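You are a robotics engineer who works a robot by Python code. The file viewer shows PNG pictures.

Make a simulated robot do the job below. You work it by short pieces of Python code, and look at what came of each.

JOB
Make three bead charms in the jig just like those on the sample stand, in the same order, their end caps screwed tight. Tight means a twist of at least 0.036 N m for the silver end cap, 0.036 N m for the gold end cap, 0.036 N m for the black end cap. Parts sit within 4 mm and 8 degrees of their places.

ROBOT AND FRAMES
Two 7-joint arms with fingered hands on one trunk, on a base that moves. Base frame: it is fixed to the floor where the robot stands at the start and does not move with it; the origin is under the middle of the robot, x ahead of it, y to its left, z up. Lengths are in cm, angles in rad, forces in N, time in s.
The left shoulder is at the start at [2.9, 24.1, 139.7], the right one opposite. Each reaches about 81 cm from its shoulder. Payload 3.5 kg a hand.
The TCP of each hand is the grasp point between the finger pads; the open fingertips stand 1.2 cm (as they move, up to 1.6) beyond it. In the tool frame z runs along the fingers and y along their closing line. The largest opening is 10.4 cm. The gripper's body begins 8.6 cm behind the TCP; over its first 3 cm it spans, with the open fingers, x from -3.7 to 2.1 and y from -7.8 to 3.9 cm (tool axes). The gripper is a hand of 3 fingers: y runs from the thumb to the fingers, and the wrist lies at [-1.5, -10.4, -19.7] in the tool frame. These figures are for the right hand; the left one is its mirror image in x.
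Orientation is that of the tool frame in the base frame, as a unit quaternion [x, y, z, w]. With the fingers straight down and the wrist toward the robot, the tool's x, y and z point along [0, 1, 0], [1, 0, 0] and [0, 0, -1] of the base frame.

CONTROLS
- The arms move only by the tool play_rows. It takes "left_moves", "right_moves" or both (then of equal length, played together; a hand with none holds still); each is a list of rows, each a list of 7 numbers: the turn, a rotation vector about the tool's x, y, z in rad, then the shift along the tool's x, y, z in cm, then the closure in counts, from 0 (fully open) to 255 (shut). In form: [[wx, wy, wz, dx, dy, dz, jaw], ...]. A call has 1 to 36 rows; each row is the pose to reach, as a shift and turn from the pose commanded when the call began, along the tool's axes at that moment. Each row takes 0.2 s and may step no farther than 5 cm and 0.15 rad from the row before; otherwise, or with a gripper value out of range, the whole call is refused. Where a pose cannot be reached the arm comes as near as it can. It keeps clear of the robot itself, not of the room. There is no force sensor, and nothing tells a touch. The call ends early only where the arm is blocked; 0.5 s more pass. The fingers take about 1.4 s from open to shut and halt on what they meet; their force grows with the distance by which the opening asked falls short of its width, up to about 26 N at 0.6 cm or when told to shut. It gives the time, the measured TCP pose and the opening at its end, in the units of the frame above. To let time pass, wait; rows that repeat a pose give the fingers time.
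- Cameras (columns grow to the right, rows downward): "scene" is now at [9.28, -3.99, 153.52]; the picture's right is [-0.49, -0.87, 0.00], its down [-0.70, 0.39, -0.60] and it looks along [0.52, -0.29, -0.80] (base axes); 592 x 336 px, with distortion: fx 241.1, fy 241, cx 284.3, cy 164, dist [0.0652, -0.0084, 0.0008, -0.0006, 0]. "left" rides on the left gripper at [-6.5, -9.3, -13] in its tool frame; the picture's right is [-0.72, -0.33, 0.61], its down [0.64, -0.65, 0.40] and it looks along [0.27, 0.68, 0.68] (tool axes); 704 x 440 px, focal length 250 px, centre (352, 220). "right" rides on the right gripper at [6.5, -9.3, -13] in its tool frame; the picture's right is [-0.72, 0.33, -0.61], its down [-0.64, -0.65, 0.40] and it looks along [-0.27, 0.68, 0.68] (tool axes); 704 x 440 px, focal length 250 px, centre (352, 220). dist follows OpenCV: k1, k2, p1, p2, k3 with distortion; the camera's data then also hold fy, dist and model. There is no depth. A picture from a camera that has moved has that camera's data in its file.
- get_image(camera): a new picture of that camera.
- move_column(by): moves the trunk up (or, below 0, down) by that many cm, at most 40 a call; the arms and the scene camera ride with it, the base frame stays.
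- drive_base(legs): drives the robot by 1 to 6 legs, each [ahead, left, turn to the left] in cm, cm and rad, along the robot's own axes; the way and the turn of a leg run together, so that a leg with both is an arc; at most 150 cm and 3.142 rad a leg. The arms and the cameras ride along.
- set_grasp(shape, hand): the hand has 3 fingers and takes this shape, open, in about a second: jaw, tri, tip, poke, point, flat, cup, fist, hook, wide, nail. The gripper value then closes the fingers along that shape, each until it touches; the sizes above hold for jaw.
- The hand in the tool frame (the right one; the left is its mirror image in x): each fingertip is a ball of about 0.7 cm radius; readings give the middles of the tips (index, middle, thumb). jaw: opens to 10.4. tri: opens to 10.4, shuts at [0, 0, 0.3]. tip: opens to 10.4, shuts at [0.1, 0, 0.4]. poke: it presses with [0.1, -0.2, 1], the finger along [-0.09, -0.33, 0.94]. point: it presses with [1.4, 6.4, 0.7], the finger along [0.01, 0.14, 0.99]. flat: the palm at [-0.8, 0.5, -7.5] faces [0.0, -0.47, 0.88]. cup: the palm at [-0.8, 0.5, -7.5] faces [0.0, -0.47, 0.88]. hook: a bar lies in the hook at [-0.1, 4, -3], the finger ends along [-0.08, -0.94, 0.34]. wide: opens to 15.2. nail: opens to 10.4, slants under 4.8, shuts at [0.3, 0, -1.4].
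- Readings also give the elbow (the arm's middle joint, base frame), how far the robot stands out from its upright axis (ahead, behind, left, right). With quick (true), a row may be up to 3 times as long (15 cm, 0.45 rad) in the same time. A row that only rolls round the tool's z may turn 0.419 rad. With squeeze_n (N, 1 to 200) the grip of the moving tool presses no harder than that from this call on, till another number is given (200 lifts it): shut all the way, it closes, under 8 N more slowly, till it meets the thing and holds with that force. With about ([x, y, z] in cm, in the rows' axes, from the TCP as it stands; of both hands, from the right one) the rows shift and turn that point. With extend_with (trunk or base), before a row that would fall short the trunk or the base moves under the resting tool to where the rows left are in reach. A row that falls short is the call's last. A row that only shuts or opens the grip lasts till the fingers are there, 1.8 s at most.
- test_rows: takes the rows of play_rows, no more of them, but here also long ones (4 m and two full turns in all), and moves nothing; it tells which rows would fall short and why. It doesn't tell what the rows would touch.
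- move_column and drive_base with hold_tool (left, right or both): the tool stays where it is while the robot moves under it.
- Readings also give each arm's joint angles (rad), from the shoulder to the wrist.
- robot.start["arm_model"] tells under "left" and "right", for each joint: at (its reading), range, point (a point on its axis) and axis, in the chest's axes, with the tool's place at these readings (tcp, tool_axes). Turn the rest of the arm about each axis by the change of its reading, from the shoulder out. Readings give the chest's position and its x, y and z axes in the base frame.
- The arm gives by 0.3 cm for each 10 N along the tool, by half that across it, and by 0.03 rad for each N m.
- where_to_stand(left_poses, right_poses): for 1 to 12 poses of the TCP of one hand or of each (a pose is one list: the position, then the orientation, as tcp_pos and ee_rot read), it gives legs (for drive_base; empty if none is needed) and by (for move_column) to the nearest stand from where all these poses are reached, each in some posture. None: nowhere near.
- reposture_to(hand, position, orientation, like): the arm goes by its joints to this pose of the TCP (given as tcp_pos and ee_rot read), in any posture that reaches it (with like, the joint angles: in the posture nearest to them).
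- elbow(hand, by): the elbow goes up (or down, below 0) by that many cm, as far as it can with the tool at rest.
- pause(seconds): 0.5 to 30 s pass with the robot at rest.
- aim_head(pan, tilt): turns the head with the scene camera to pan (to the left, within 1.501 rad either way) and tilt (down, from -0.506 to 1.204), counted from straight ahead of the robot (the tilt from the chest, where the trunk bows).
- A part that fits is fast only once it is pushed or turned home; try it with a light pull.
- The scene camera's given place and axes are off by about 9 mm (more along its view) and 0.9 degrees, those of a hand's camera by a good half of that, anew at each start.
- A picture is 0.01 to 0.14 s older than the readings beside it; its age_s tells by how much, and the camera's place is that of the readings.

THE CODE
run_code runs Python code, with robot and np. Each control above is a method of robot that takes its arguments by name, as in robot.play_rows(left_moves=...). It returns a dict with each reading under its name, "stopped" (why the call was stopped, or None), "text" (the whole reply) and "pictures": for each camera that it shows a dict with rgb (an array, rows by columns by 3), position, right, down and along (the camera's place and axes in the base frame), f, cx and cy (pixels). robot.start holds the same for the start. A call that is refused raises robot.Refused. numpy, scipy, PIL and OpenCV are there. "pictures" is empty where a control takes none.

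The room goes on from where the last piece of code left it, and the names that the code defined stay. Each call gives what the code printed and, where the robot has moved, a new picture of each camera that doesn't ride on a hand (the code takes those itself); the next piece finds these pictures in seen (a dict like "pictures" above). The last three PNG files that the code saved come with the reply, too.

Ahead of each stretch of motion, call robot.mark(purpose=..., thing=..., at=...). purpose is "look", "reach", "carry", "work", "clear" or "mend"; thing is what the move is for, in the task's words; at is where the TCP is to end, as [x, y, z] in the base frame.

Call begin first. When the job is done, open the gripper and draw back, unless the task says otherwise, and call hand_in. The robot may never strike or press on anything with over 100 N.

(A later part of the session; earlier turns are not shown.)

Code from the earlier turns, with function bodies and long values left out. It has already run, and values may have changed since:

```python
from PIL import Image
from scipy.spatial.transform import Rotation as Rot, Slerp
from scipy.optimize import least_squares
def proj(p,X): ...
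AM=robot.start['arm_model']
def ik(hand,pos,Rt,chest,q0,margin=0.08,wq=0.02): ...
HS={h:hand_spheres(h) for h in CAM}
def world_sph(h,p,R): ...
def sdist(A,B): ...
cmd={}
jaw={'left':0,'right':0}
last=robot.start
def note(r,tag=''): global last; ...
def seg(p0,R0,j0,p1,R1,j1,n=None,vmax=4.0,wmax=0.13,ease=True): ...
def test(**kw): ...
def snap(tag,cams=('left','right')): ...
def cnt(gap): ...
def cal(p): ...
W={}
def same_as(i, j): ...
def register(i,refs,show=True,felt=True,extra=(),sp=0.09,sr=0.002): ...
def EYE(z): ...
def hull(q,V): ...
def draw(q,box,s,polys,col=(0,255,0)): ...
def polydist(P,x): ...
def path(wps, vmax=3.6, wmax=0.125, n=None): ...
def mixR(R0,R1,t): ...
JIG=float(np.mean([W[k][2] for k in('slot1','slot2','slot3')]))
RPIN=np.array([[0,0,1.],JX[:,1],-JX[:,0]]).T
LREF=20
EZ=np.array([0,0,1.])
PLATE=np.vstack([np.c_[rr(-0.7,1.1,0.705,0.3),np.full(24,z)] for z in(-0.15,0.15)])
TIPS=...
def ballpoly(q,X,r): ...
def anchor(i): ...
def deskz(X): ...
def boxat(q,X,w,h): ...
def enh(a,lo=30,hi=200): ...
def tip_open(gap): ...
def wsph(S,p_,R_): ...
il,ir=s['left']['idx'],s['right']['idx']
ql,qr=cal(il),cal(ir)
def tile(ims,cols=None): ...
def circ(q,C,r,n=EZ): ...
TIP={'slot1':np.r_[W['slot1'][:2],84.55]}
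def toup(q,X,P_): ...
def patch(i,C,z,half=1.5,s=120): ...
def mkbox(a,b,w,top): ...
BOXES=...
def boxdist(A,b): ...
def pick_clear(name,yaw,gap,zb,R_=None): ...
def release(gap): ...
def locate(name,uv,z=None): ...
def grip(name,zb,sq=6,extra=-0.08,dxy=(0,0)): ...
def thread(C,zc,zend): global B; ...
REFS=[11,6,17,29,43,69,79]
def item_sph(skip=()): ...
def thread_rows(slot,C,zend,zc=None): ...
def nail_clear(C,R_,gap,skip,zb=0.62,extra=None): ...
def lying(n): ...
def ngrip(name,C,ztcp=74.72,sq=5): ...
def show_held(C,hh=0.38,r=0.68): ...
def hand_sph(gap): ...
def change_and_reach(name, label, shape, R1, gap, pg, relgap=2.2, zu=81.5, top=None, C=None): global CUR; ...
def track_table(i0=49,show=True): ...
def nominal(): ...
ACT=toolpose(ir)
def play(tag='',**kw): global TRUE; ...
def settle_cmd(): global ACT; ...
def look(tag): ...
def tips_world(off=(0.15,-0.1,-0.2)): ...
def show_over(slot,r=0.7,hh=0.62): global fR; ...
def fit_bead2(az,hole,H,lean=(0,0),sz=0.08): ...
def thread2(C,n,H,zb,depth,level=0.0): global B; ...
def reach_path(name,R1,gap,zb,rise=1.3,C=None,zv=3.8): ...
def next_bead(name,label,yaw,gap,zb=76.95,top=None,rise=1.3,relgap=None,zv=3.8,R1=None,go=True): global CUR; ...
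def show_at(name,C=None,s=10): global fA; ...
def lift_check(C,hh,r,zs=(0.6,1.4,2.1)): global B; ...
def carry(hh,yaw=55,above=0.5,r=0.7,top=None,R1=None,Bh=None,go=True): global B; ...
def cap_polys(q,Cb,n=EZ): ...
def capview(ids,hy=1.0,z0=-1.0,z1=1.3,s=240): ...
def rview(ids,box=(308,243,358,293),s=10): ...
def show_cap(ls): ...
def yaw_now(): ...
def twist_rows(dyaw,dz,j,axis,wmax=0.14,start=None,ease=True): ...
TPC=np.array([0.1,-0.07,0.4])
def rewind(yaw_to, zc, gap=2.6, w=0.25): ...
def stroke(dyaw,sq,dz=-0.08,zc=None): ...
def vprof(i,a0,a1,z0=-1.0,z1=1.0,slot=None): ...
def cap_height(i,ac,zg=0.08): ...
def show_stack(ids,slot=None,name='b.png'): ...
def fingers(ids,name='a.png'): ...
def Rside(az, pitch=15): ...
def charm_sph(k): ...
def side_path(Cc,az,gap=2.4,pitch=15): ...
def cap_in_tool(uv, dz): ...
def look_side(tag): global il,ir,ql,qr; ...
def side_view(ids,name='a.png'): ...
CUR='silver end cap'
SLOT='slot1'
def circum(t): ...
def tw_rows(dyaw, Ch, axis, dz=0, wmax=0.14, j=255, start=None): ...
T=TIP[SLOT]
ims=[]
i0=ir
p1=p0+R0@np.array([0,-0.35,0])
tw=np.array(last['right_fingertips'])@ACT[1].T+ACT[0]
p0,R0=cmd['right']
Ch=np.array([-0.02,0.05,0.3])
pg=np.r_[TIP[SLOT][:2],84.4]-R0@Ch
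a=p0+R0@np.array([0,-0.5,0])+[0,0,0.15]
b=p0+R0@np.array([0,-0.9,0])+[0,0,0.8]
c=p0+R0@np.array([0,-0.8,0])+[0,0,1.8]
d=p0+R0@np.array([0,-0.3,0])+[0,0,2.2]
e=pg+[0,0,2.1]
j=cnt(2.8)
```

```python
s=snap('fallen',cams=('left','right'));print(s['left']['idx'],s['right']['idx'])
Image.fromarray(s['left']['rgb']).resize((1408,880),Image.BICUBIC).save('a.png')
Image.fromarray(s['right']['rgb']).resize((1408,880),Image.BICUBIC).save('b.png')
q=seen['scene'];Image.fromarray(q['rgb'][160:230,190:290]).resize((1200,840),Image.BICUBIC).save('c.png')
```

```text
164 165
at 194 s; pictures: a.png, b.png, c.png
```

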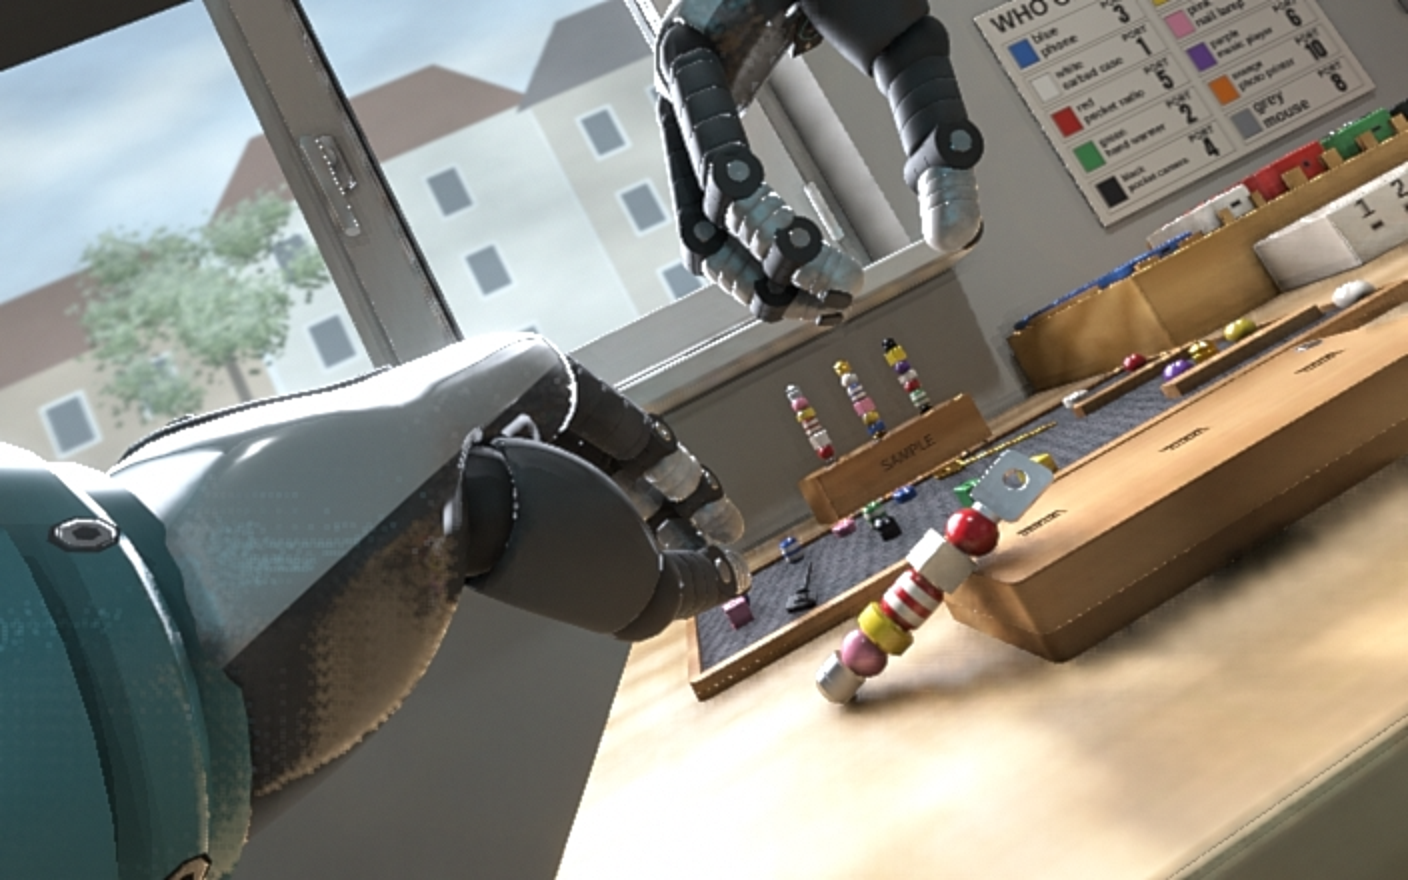

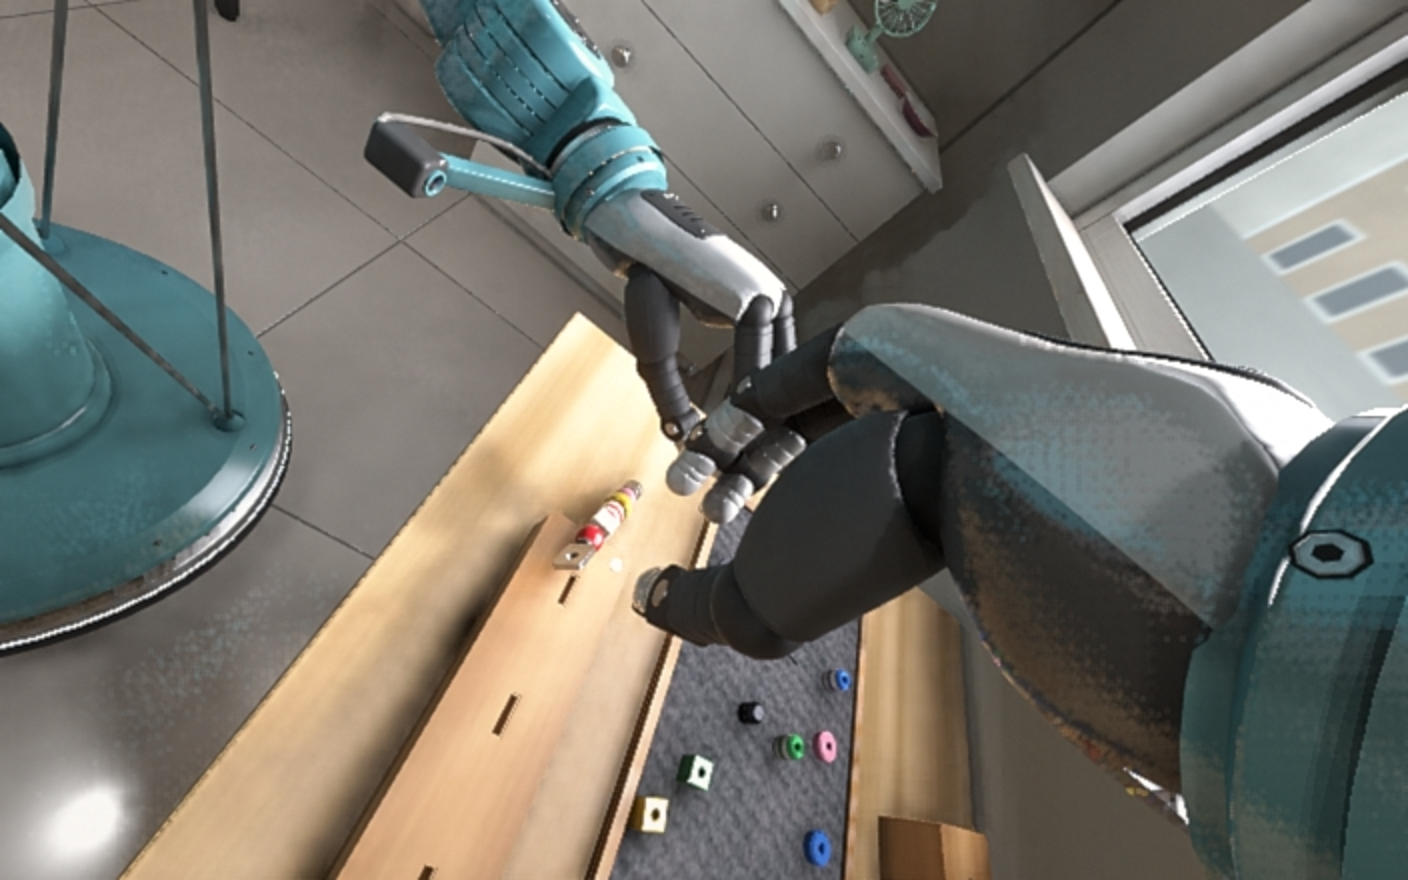

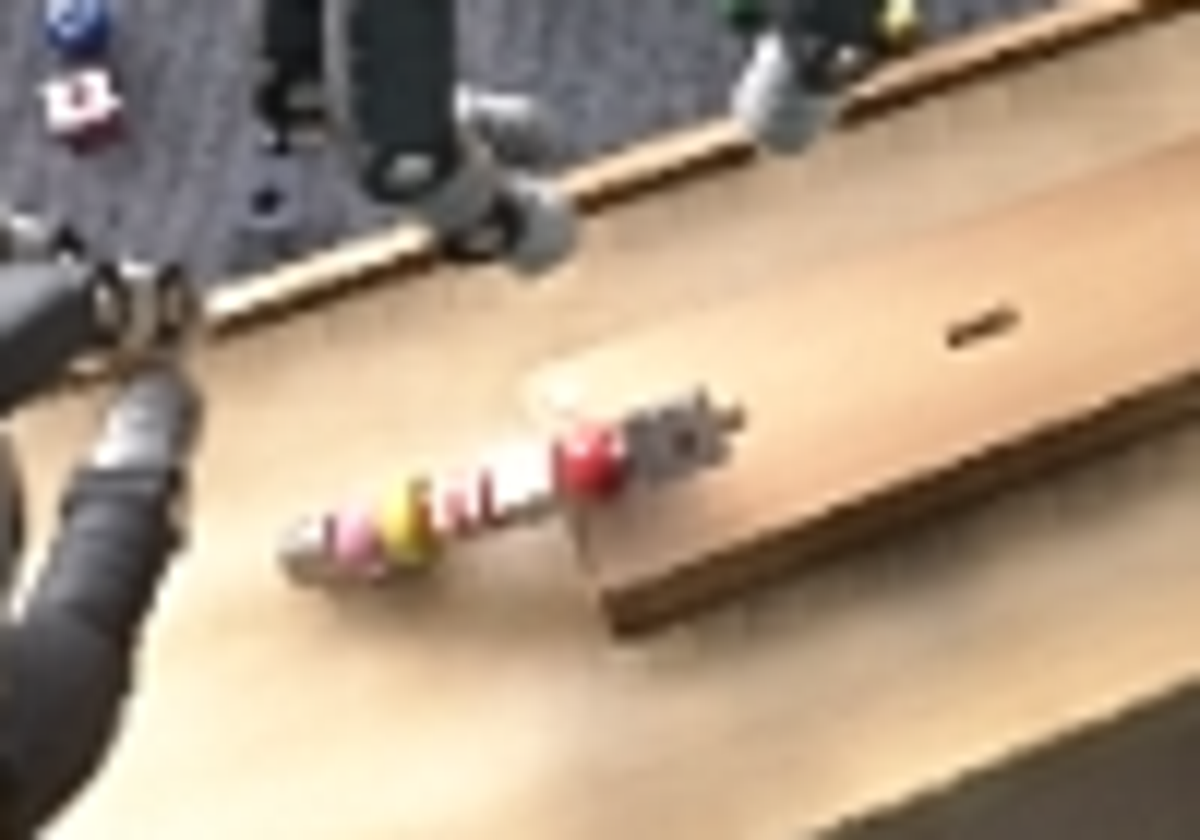

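```python
same_as(164,162);same_as(165,163);ql,qr=cal(164),cal(165);il,ir=164,165
A=draw(ql,(400,215,540,360),7,[]);B_=draw(qr,(268,232,330,296),14,[])
Image.fromarray(A).save('a.png');Image.fromarray(enh(B_,60,255)).save('b.png')
print(ql['position'],qr['position']);print(PLATE);print(BOXES);print(RPIN)
```

```text
[ 35.506 -10.792  82.913] [ 41.41  -29.44   99.983]
[[ 1.1    0.405 -0.15 ]
 [ 1.085  0.498 -0.15 ]
 [ 1.043  0.581 -0.15 ]
 [ 0.976  0.648 -0.15 ]
 [ 0.893  0.69  -0.15 ]
 [ 0.8    0.705 -0.15 ]
 [-0.4    0.705 -0.15 ]
 [-0.493  0.69  -0.15 ]
 [-0.576  0.648 -0.15 ]
 [-0.643  0.581 -0.15 ]
 [-0.685  0.498 -0.15 ]
 [-0.7    0.405 -0.15 ]
 [-0.7   -0.405 -0.15 ]
 [-0.685 -0.498 -0.15 ]
 [-0.643 -0.581 -0.15 ]
 [-0.576 -0.648 -0.15 ]
 [-0.493 -0.69  -0.15 ]
 [-0.4   -0.705 -0.15 ]
 [ 0.8   -0.705 -0.15 ]
 [ 0.893 -0.69  -0.15 ]
 [ 0.976 -0.648 -0.15 ]
 [ 1.043 -0.581 -0.15 ]
 [ 1.085 -0.498 -0.15 ]
 [ 1.1   -0.405 -0.15 ]
 [ 1.1    0.405  0.15 ]
 [ 1.085  0.498  0.15 ]
 [ 1.043  0.581  0.15 ]
 [ 0.976  0.648  0.15 ]
 [ 0.893  0.69   0.15 ]
 [ 0.8    0.705  0.15 ]
 [-0.4    0.705  0.15 ]
 [-0.493  0.69   0.15 ]
 [-0.576  0.648  0.15 ]
 [-0.643  0.581  0.15 ]
 [-0.685  0.498  0.15 ]
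 [-0.7    0.405  0.15 ]
 [-0.7   -0.405  0.15 ]
 [-0.685 -0.498  0.15 ]
 [-0.643 -0.581  0.15 ]
 [-0.576 -0.648  0.15 ]
 [-0.493 -0.69   0.15 ]
 [-0.4   -0.705  0.15 ]
 [ 0.8   -0.705  0.15 ]
 [ 0.893 -0.69   0.15 ]
 [ 0.976 -0.648  0.15 ]
 [ 1.043 -0.581  0.15 ]
 [ 1.085 -0.498  0.15 ]
 [ 1.1   -0.405  0.15 ]]
{'d2': (array([ 56.955, -43.41 ]), array([-0.104, -0.995]), np.float64(4.856328345571376), 0.4, 76.44), 'd1': (array([ 63.14, -43.97]), array([-0.101, -0.995]), np.float64(4.844842618702903), 0.4, 76.44), 'front': (array([ 55.682, -29.742]), array([-0.1  , -0.995]), np.float64(19.972634426760262), 0.33, 76.02), 'back': (array([ 70.918, -31.283]), array([-0.1  , -0.995]), np.float64(19.997508376350613), 0.33, 76.02), 'left': (array([ 65.273, -10.947]), array([ 0.995, -0.099]), np.float64(7.325962394115877), 0.33, 76.02), 'right': (array([ 61.327, -50.078]), array([ 0.995, -0.102]), np.float64(7.328478696155157), 0.33, 76.02)}
[[ 0.     0.099 -0.995]
 [ 0.     0.995  0.099]
 [ 1.     0.     0.   ]]
at 194 s; pictures: a.png, b.png
```

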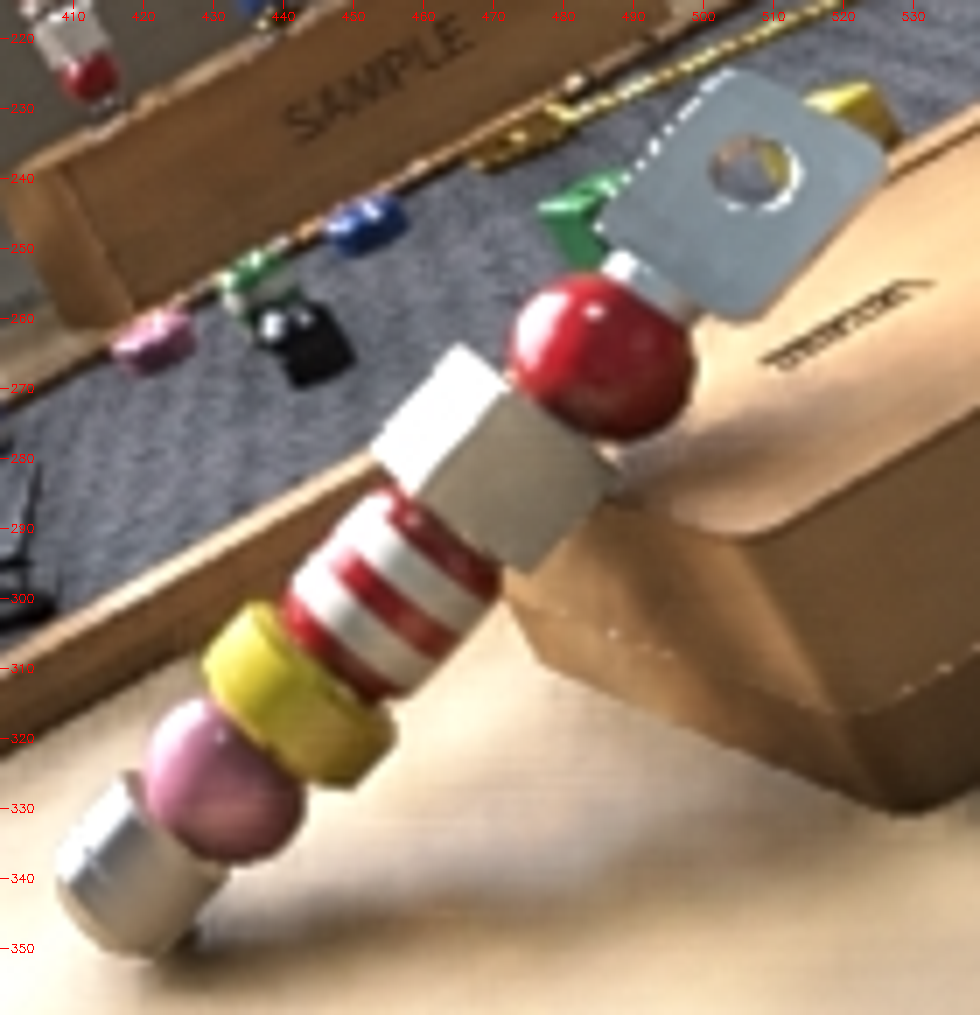

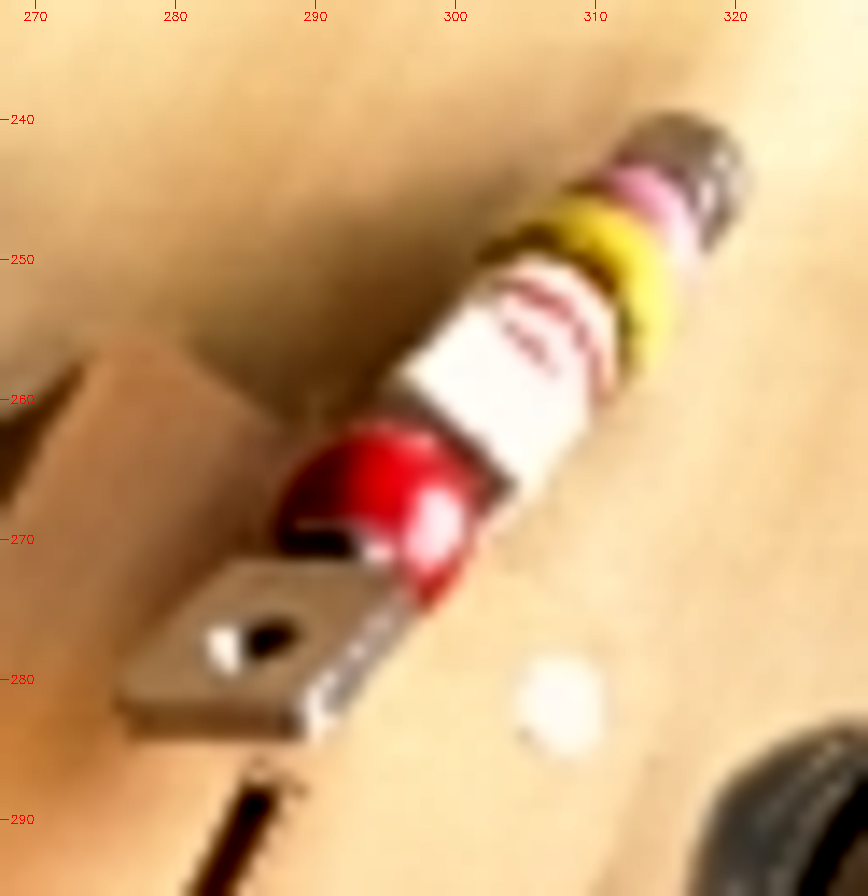

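```python
AL=dict(red=1.94,cube=3.16,stripe=4.56,disc=5.72,pink=6.70,cap=7.85)
def fit_charm(O,Rp,views,prior=None,show=True):
    def un(x): return O+x[:3],Rp@Rot.from_rotvec(x[3:6]).as_matrix()
    def f(x):
        o,Rq=un(x);res=[x[:3]/3,x[3:6]/1.0,x[6:]/0.3]
        for n,(q,d) in enumerate(views):
            sgn=np.sign((q['position']-o)@Rq[:,2])
            if 'eye' in d: res.append((proj(q,o+Rq[:,2]*0.15*sgn)-d['eye'])/0.4)
            for al,uv in d.get('pts',[]): res.append((proj(q,o+Rq[:,0]*al)-uv)/0.7)
            if 'edge' in d:
                H=hull(q,PLATE@Rq.T+o);res.append(np.array([polydist(H,np.array(e_))-x[6+n] for e_ in d['edge']])/0.35)
        if prior: res.append(prior(o,Rq))
        return np.concatenate(res)
    s=least_squares(f,np.zeros(6+len(views)),loss='soft_l1');sd=np.sqrt(np.diag(np.linalg.inv(s.jac.T@s.jac)))
    if show: print('fit cost',round(2*s.cost,1),'sd',sd[:3],np.degrees(sd[3:6]),'dil',s.x[6:])
    return un(s.x)
def charm_polys(q,O,Rp):
    u=Rp[:,0];V=PLATE@Rp.T+O;sg=np.sign((q['position']-O)@Rp[:,2])
    return [proj(q,V[:24]),proj(q,V[24:]),circ(q,O+Rp[:,2]*0.15*sg,0.3,Rp[:,2]),ballpoly(q,O+u*AL['red'],0.68),ballpoly(q,O+u*AL['pink'],0.68)]+[circ(q,O+u*a,r,u) for a,r in((5.36,.75),(6.08,.75),(7.35,.6),(8.25,.6))]
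u=np.array([0.05,0.94,-0.34]);n=np.array([-0.85,0.2,0.45]);n-=u*(n@u)/(u@u);u/=np.linalg.norm(u);n/=np.linalg.norm(n)
Rp=np.c_[u,np.cross(n,u),n];O=np.array([49.2,-21.3,78.8])
vl=dict(eye=(507.3,239.3),pts=[(1.94,(485.5,265.5)),(6.7,(431.5,326))],edge=[(510,226.3),(522,232.5),(524,241.5),(511,257),(503.5,260.4),(486,250),(489,240),(500,227)])
vr=dict(eye=(285.3,277.3),pts=[(1.94,(294.7,269)),(6.7,(312.3,249))],edge=[(277,278.7),(282,273),(278,284.3),(287,284.5),(292.5,282.3),(296.5,277)])
O,Rp=fit_charm(O,Rp,[(ql,vl),(qr,vr)]);print(O,Rp.T)
for k,a in AL.items(): print(k,O+Rp[:,0]*a)
Image.fromarray(draw(ql,(400,215,540,360),7,charm_polys(ql,O,Rp))).save('a.png');Image.fromarray(draw(qr,(268,232,330,296),14,charm_polys(qr,O,Rp))).save('b.png')
```

```text
fit cost 17.9 sd [0.014 0.013 0.011] [2.593 0.674 0.531] dil [-0.131  0.016]
[ 48.317 -20.771  79.066] [[ 0.362  0.835 -0.413]
 [-0.669 -0.076 -0.74 ]
 [-0.649  0.544  0.531]]
red [ 49.019 -19.15   78.264]
cube [ 49.461 -18.131  77.76 ]
stripe [ 49.968 -16.961  77.181]
disc [ 50.389 -15.992  76.702]
pink [ 50.744 -15.173  76.297]
cap [ 51.16  -14.212  75.822]
at 194 s; pictures: a.png, b.png
```

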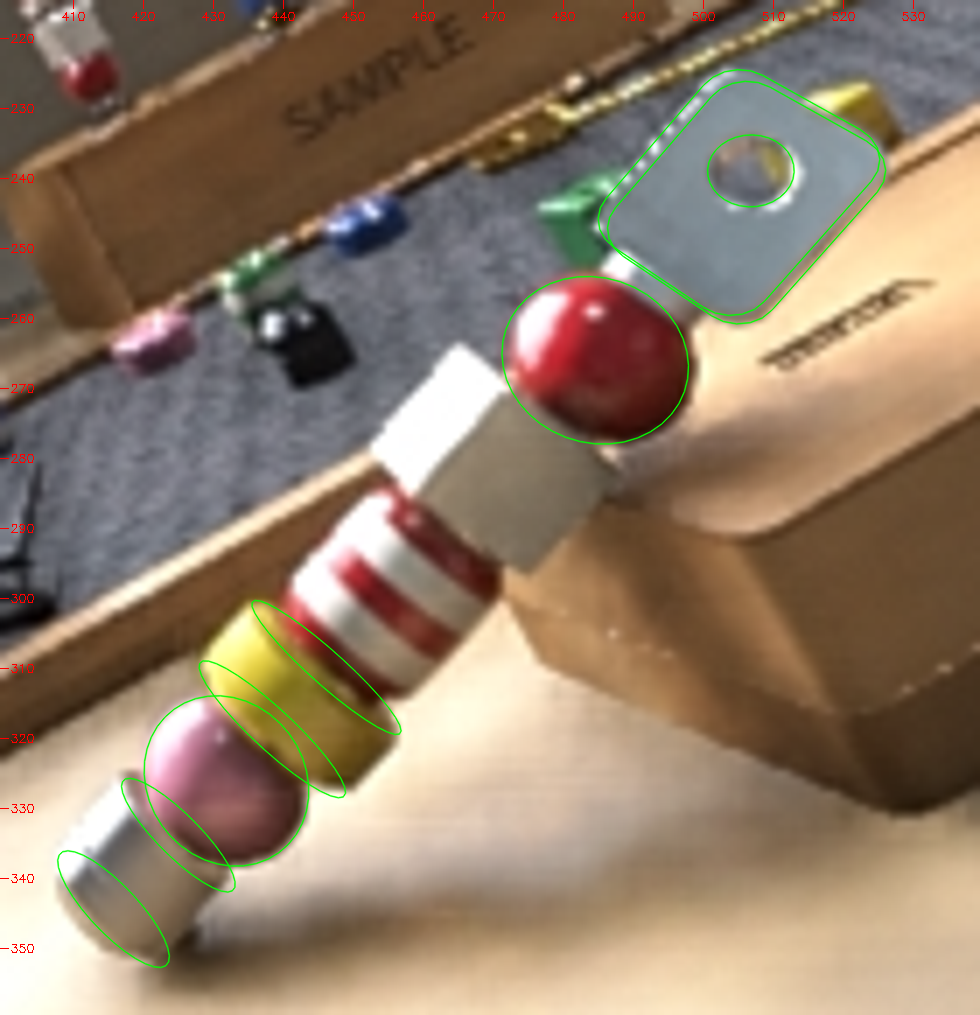

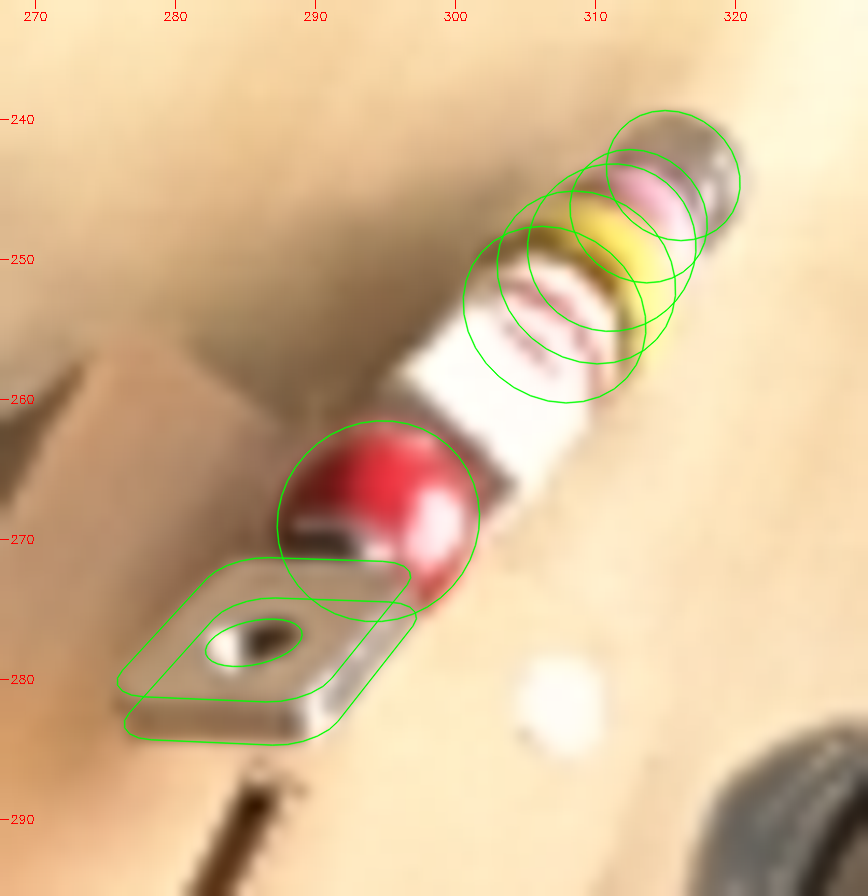

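```python
O_f,Rp_f=O.copy(),Rp.copy()
def chest(): return np.array(last['chest position']),np.array(last['chest axes']).T
u=Rp[:,0];uh=u*[1,1,0];uh/=np.linalg.norm(uh);Cg=O+u*7.75;print(Cg)
print(np.array(AM['right']['range']).round(2).tolist())
q0=np.array(last['right_joint angles'])
RP2=RPIN.copy()
if RP2[:,2]@np.array([-1,0,0])<0: RP2=RP2@np.diag([1,-1,-1])
for th in(0,10,20,30,40):
    y=np.cross(uh,EZ);z=-uh*np.sin(np.radians(th))-EZ*np.cos(np.radians(th));Rg=np.c_[np.cross(y,z),y,z];pg=Cg-Rg@TPC
    q,e=ik('right',pg,Rg,chest(),q0)
    oh,Rh=Rg.T@(O-pg),Rg.T@Rp
    Rt=RP2@Rh.T;pt=np.r_[W['slot1'][:2],JIG+0.7-0.7]-Rt@oh;q2,e2=ik('right',pt,Rt,chest(),q)
    A=wsph(tip_open(2.2),pg,Rg)
    cl=[round(float(sdist(A,world_sph('left',cmd['left'][0]+[0,dy,0],cmd['left'][1]))),1) for dy in(0,8,12,16,20)]
    A2=wsph(tip_open(1.3),pt,Rt)
    print(th,'pick',q.round(2),round(e,2),'left',cl,'| final z',Rt[:,2].round(2),q2.round(2),round(e2,2),'desk',(A2[:,2]-A2[:,3]-deskz(A2)).min().round(1),'left',round(float(sdist(A2,world_sph('left',*cmd['left']))),1))
print(len(TIPS),TIPS[40:].round(1).tolist())
```

```text
[ 51.124 -14.296  75.863]
[[-1.15, 2.97], [-0.4, 2.57], [-2.57, 2.57], [0.03, 2.51], [-2.86, 2.86], [-2.01, 2.01], [-3.0, 3.0]]
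0 pick [ 0.52 -0.02 -0.81  1.87 -0.4  -1.84  1.06] 0.0 left [-0.6, 1.9, 5.0, 8.6, 12.2] | final z [0.6  0.68 0.41] [-0.21  0.06 -0.25  1.77  0.15  0.55  1.63] 0.0 desk 0.9 left 7.7
10 pick [ 0.56 -0.11 -0.82  1.73 -0.51 -1.93  0.95] 0.0 left [-2.1, -0.8, 2.4, 6.1, 9.6] | final z [0.64 0.73 0.25] [-0.27  0.07 -0.22  1.93  0.1   0.31  1.58] 0.0 desk 2.4 left 7.7
20 pick [ 0.55 -0.27 -0.74  1.57 -0.73 -1.93  0.78] 0.0 left [-4.0, -3.3, 0.2, 3.9, 7.4] | final z [0.66 0.75 0.08] [-0.32  0.07 -0.2   2.08  0.03  0.07  1.55] 0.0 desk 3.9 left 7.7
30 pick [ 1.49 -0.1  -1.88  1.38  0.89 -1.93  1.77] 0.0 left [-3.8, -4.2, -0.8, 2.6, 5.7] | final z [ 0.66  0.75 -0.1 ] [-0.07  0.62 -0.65  2.22 -1.11 -0.64  2.92] 0.0 desk 5.4 left 7.7
40 pick [ 1.52 -0.25 -2.01  1.15  1.03 -1.93  1.66] 0.0 left [-2.3, -3.1, -2.0, 0.8, 4.4] | final z [ 0.64  0.72 -0.27] [ 0.47  0.9  -1.24  2.33 -0.83 -1.13  2.92] 0.0 desk 6.5 left 7.7
55 [[-0.5, 1.5, -8.5, 2.6], [-0.7, -0.4, -10.1, 2.8], [-0.8, -2.2, -11.8, 3.0], [-1.0, -4.1, -13.4, 3.3], [-1.2, -6.0, -15.0, 3.5], [-1.2, -6.0, -15.0, 3.5], [-1.3, -7.1, -16.2, 3.8], [-1.4, -8.2, -17.4, 4.2], [-1.4, -9.3, -18.5, 4.5], [-1.5, -10.4, -19.7, 4.8], [6.7, -9.8, -13.5, 1.7], [5.3, -10.1, -14.9, 1.6], [3.8, -10.4, -16.2, 1.6], [2.4, -10.7, -17.6, 1.6], [1.0, -11.0, -19.0, 1.5]]
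at 194 s; pictures: none, as the robot has not moved
```

```python
CUR='silver charm';LOBS=(cmd['left'][0].copy(),cmd['left'][1].copy())
th=10;y=np.cross(uh,EZ);z=-uh*np.sin(np.radians(th))-EZ*np.cos(np.radians(th));Rg=np.c_[np.cross(y,z),y,z];pg=Cg-Rg@TPC
p0,R0=cmd['right'];j=cnt(2.1);ph=pg-z*0.7
P=path([(p0,R0,j),(p0+(ph-p0)*[.3,.3,.05],mixR(R0,Rg,.4),j),(ph-z*5.5+[0,-0.8,0],mixR(R0,Rg,.88),j),(ph-z*2.0,Rg,j),(ph,Rg,j)],vmax=3,wmax=0.125)
n=len(P);pl,Rl=cmd['left'];L=seg(pl,Rl,250,pl+[0,14,0],Rl,250,n=9);L+= [L[-1]]*(n-9)
cl=[(round(float(sdist(wsph(tip_open(10.4 if k<3 else 6 if k<6 else 2.2),a[0],a[1]),world_sph('left',b[0],b[1]))),1)) for k,(a,b) in enumerate(zip(P,L))];print(n,cl)
r=test(right=P,left=L)
```

```text
17 [2.8, 4.1, 5.4, 8.1, 9.5, 11.1, 13.5, 14.8, 15.1, 14.6, 14.1, 12.2, 9.9, 7.7, 5.4, 4.3, 4.2]
every row is in reach
left fingertips at the last pose, as now bent (base frame): [[53.5, 0.3, 81.2], [54.3, 1.8, 80.9], [52.7, 1.1, 79.8]]
right fingertips at the last pose, as now bent (base frame): [[53.5, -14.4, 76.5], [52.8, -16.0, 76.8], [49.2, -13.5, 76.7]]
at 194 s; pictures: scene
```

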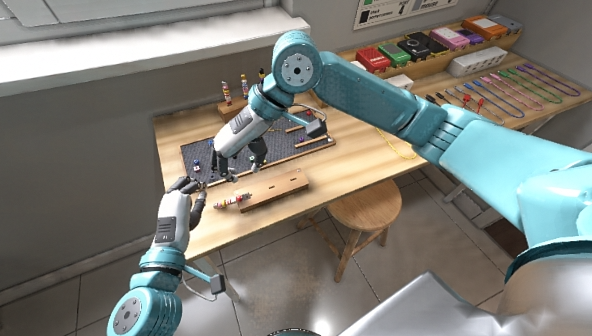

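```python
robot.mark(purpose='mend',thing=CUR,at=[float(v) for v in ph])
note(robot.set_grasp(shape='tip',hand='right'),'tip');jaw['right']=0;HS['right']=TIPS
play('reach',right=P,left=L)
def look2(tag):
    global ql,qr,il,ir
    pc=cmd['right'][0].copy();Rc=cmd['right'][1].copy();s=snap(tag);il,ir=s['left']['idx'],s['right']['idx']
    register(il,[LREF],felt=False);register(ir,REFS);anchor(ir);ql,qr=cal(il),cal(ir);print('pics',il,ir,'cam-based err',cmd['right'][0]-pc,'rot',np.degrees(Rot.from_matrix(cmd['right'][1]@Rc.T).as_rotvec()),'tips',last['right_fingertips']);settle_cmd()
look2('at')
tw=tips_world((0.07,-0.05,-0.17));print(tw,tw.mean(0)-Cg)
Image.fromarray(tile([draw(q,boxat(q,O+u*5.5,110,110),8,charm_polys(q,O,Rp)+[ballpoly(q,t,0.7) for t in tw]) for q in(qr,ql)])).save('a.png')
```

```text
reach left t 199.1 pos [52.97  1.06 80.7 ] err [-0.03 -0.24 -0.2 ] roterr [-0.004  0.005 -0.005] gap 0.27 q [0.007, 0.538, -0.454, 2.028, -1.016, -0.101, 1.593]
reach right t 199.1 pos [ 51.33 -14.23  76.96] err [ 0.105  0.009 -0.004] roterr [ 0.002 -0.001  0.   ] gap 1.76 q [1.262, 0.168, -1.56, 1.74, 0.497, -1.95, 1.803]
no features
reg 167 right 33 med err 0.19 max 1.91 [ 0.     0.026 -0.045] [-0.776  0.259  1.806]
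pics 166 167 cam-based err [ 0.013 -0.041  0.043] rot [ 0.153 -0.014  0.05 ] tips [[-0.04, 1.64, 0.38], [-0.92, -0.41, -4.71], [0.01, -1.8, 0.34]]
actual - nominal [ 0.015 -0.021  0.037]
[[ 52.694 -14.917  76.794]
 [ 49.559 -13.5    76.827]] [0.003 0.088 0.948]
at 199 s; pictures: scene, a.png
```

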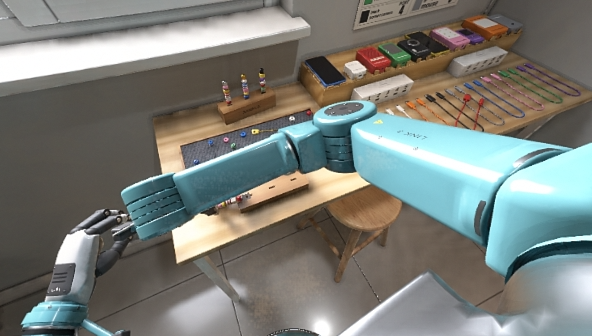

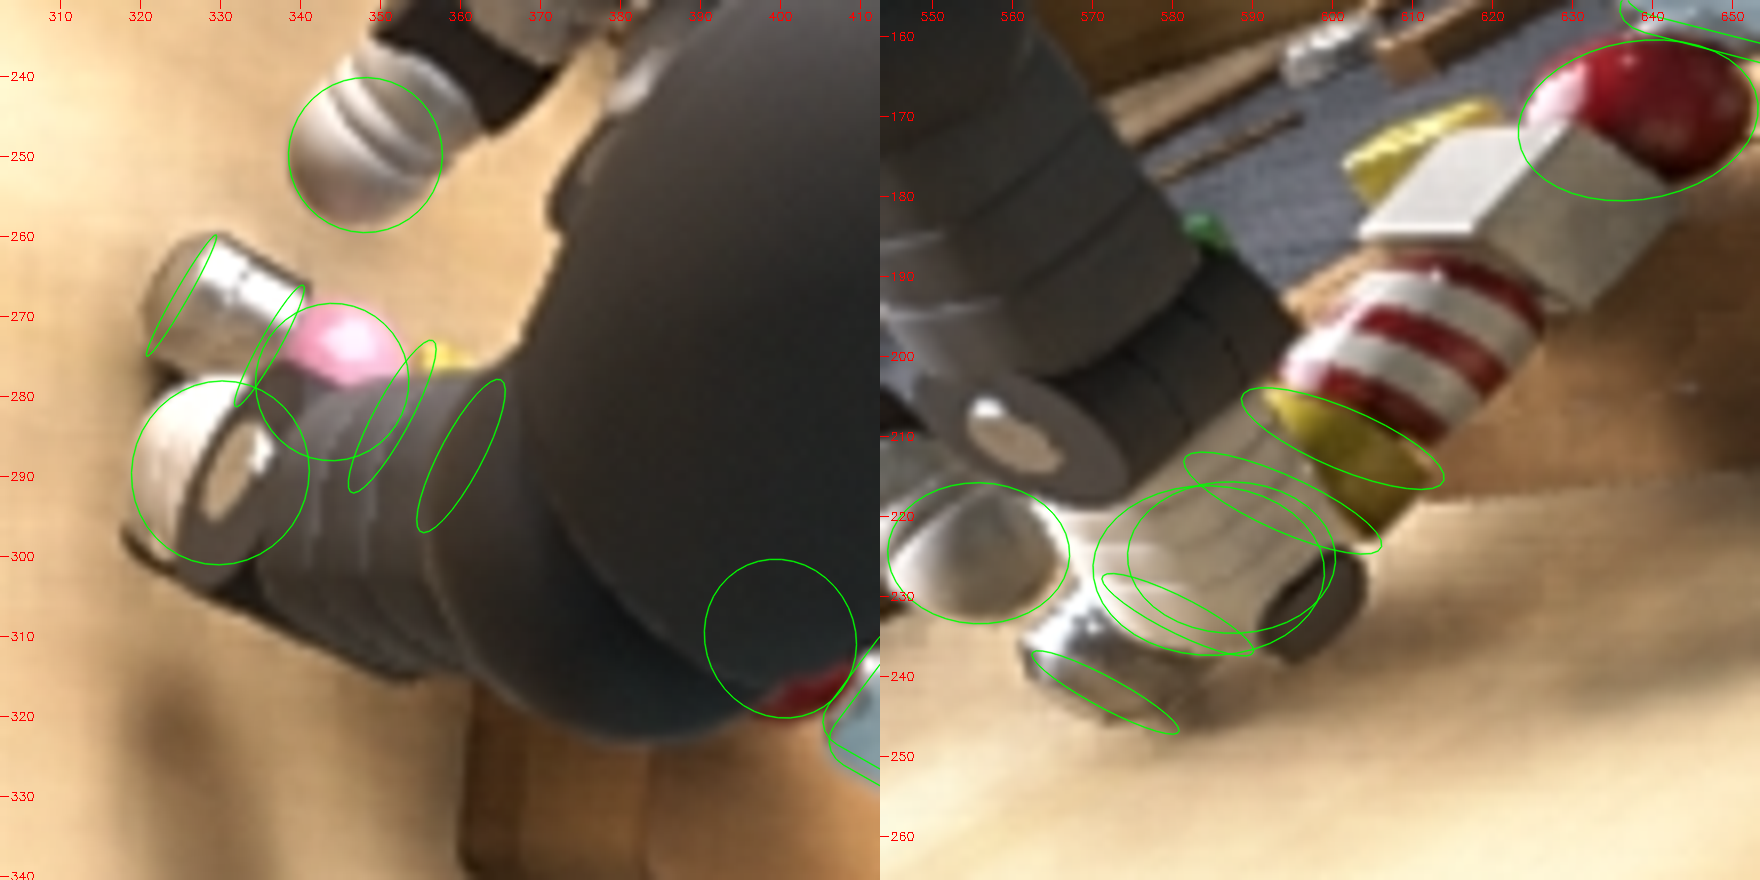

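```python
p0,R0=cmd['right'];pg2=pg+[0.02,0.05,-0.07];print(pg2-p0)
robot.mark(purpose='mend',thing=CUR,at=[float(v) for v in pg2])
play('grip',right=[(p0+(pg2-p0)*[.8,.8,.55],R0,jaw['right']),(pg2,R0,jaw['right']),(pg2,R0,255)],squeeze_n=6);look2('grip')
tw=tips_world((0.07,-0.05,-0.17));print(tw,tw.mean(0)-Cg)
Image.fromarray(tile([draw(q,boxat(q,O+u*5.0,130,110),7,charm_polys(q,O,Rp)+[ballpoly(q,t,0.7) for t in tw]) for q in(qr,ql)])).save('a.png')
```

```text
[-0.029 -0.038 -0.773]
grip right t 201.0 pos [ 51.24 -14.29  76.35] err [0.043 0.011 0.146] roterr [ 0.002 -0.001 -0.001] gap 0.34 q [1.25, 0.166, -1.567, 1.728, 0.485, -1.934, 1.801]
no features
reg 169 right 34 med err 0.3 max 1.67 [ 0.036 -0.072 -0.024] [-0.583 -0.36   1.497]
pics 168 169 cam-based err [-0.071  0.135  0.24 ] rot [0.049 0.041 0.038] tips [[0.15, 0.98, 0.47], [-0.94, -0.3, -5.2], [0.02, -1.17, 0.26]]
actual - nominal [-0.068  0.13   0.247]
[[ 52.044 -14.382  76.11 ]
 [ 50.034 -13.615  76.343]] [-0.085  0.298  0.363]
at 202 s; pictures: scene, a.png
```

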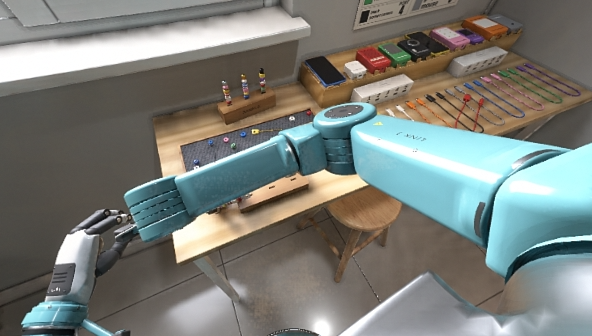

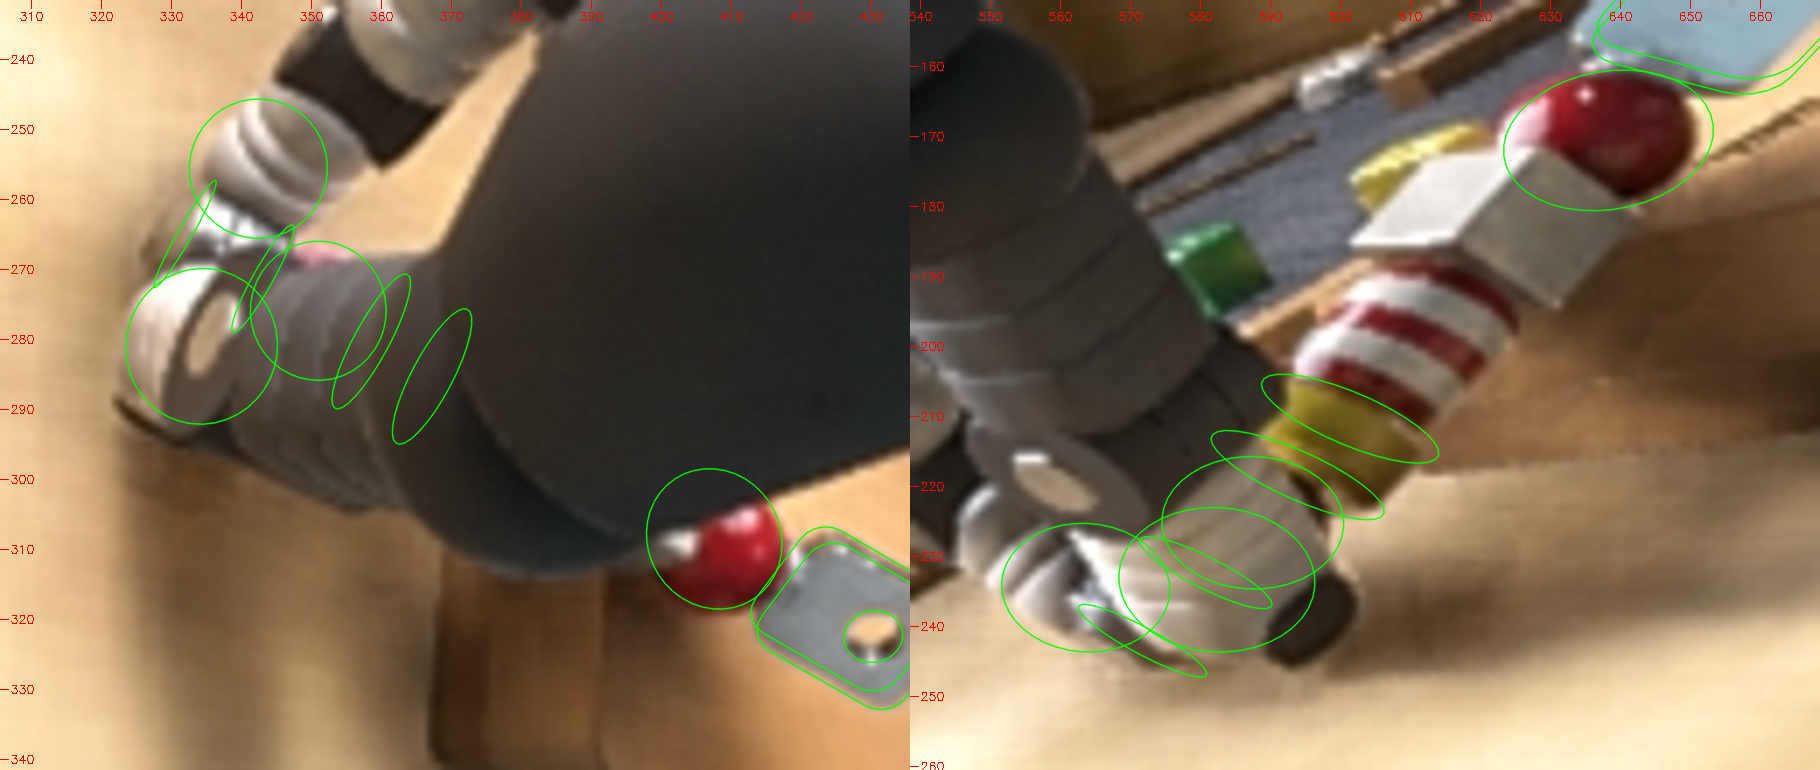

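```python
p0,R0=cmd['right'];PINH=(ACT[1].T@(O-ACT[0]),ACT[1].T@Rp);print('cap in hand',ACT[1].T@(Cg-ACT[0]))
P=[(p0+[0,0,z_],R0,255) for z_ in(0.3,0.75,1.25,1.6)]
robot.mark(purpose='mend',thing=CUR,at=[float(v) for v in P[-1][0]]);play('lift',right=P);look2('lift')
def held(): return ACT[0]+ACT[1]@PINH[0],ACT[1]@PINH[1]
O,Rp=held();u=Rp[:,0]
Image.fromarray(tile([draw(q,boxat(q,O+u*4.0,130,130),7,charm_polys(q,O,Rp)) for q in(qr,ql)])).save('a.png')
```

```text
cap in hand [-0.019  0.051  0.593]
lift right t 202.6 pos [ 51.23 -14.28  77.88] err [ 0.05  -0.01   0.033] roterr [0.001 0.    0.003] gap 0.33 q [1.286, 0.171, -1.559, 1.763, 0.525, -1.963, 1.81]
no features
reg 171 right 41 med err 0.27 max 1.74 [ 0.086 -0.053 -0.039] [-1.442  1.64   1.265]
pics 170 171 cam-based err [ 0.007 -0.039  0.106] rot [ 0.019 -0.011 -0.048] tips [[0.15, 0.98, 0.47], [-0.88, -0.21, -5.87], [0.03, -1.08, 0.23]]
actual - nominal [-0.007 -0.013  0.155]
at 203 s; pictures: scene, a.png
```

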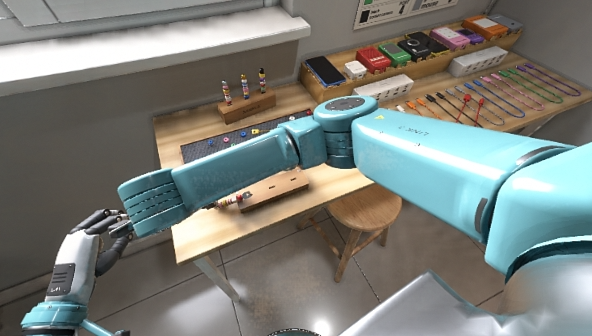

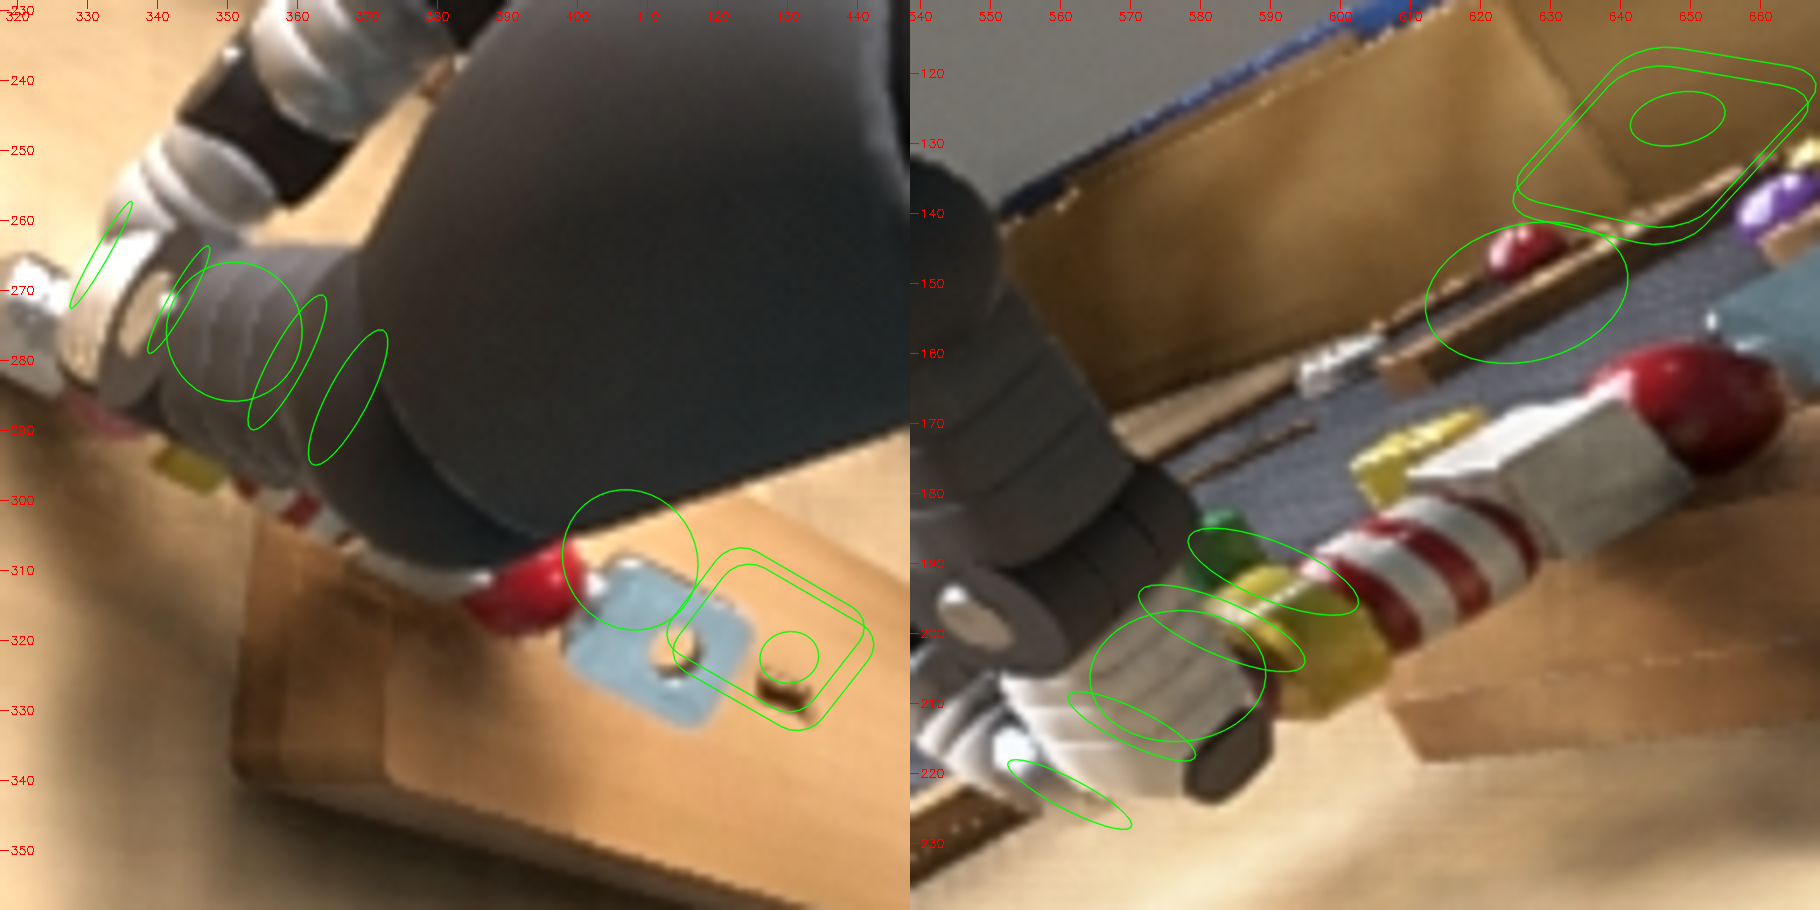

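```python
s=snap('again');same_as(s['left']['idx'],il);same_as(s['right']['idx'],ir);il,ir=s['left']['idx'],s['right']['idx'];ql,qr=cal(il),cal(ir);print(il,ir)
r=robot.get_image(camera='scene');print(r['text'][:1500])
Image.fromarray(tile([draw(q,boxat(q,O_f+Rp_f[:,0]*4.0,130,130),7,charm_polys(q,O_f,Rp_f)) for q in(qr,ql)])).save('a.png')
```

```text
172 173
taken
at 203 s; pictures: a.png
```

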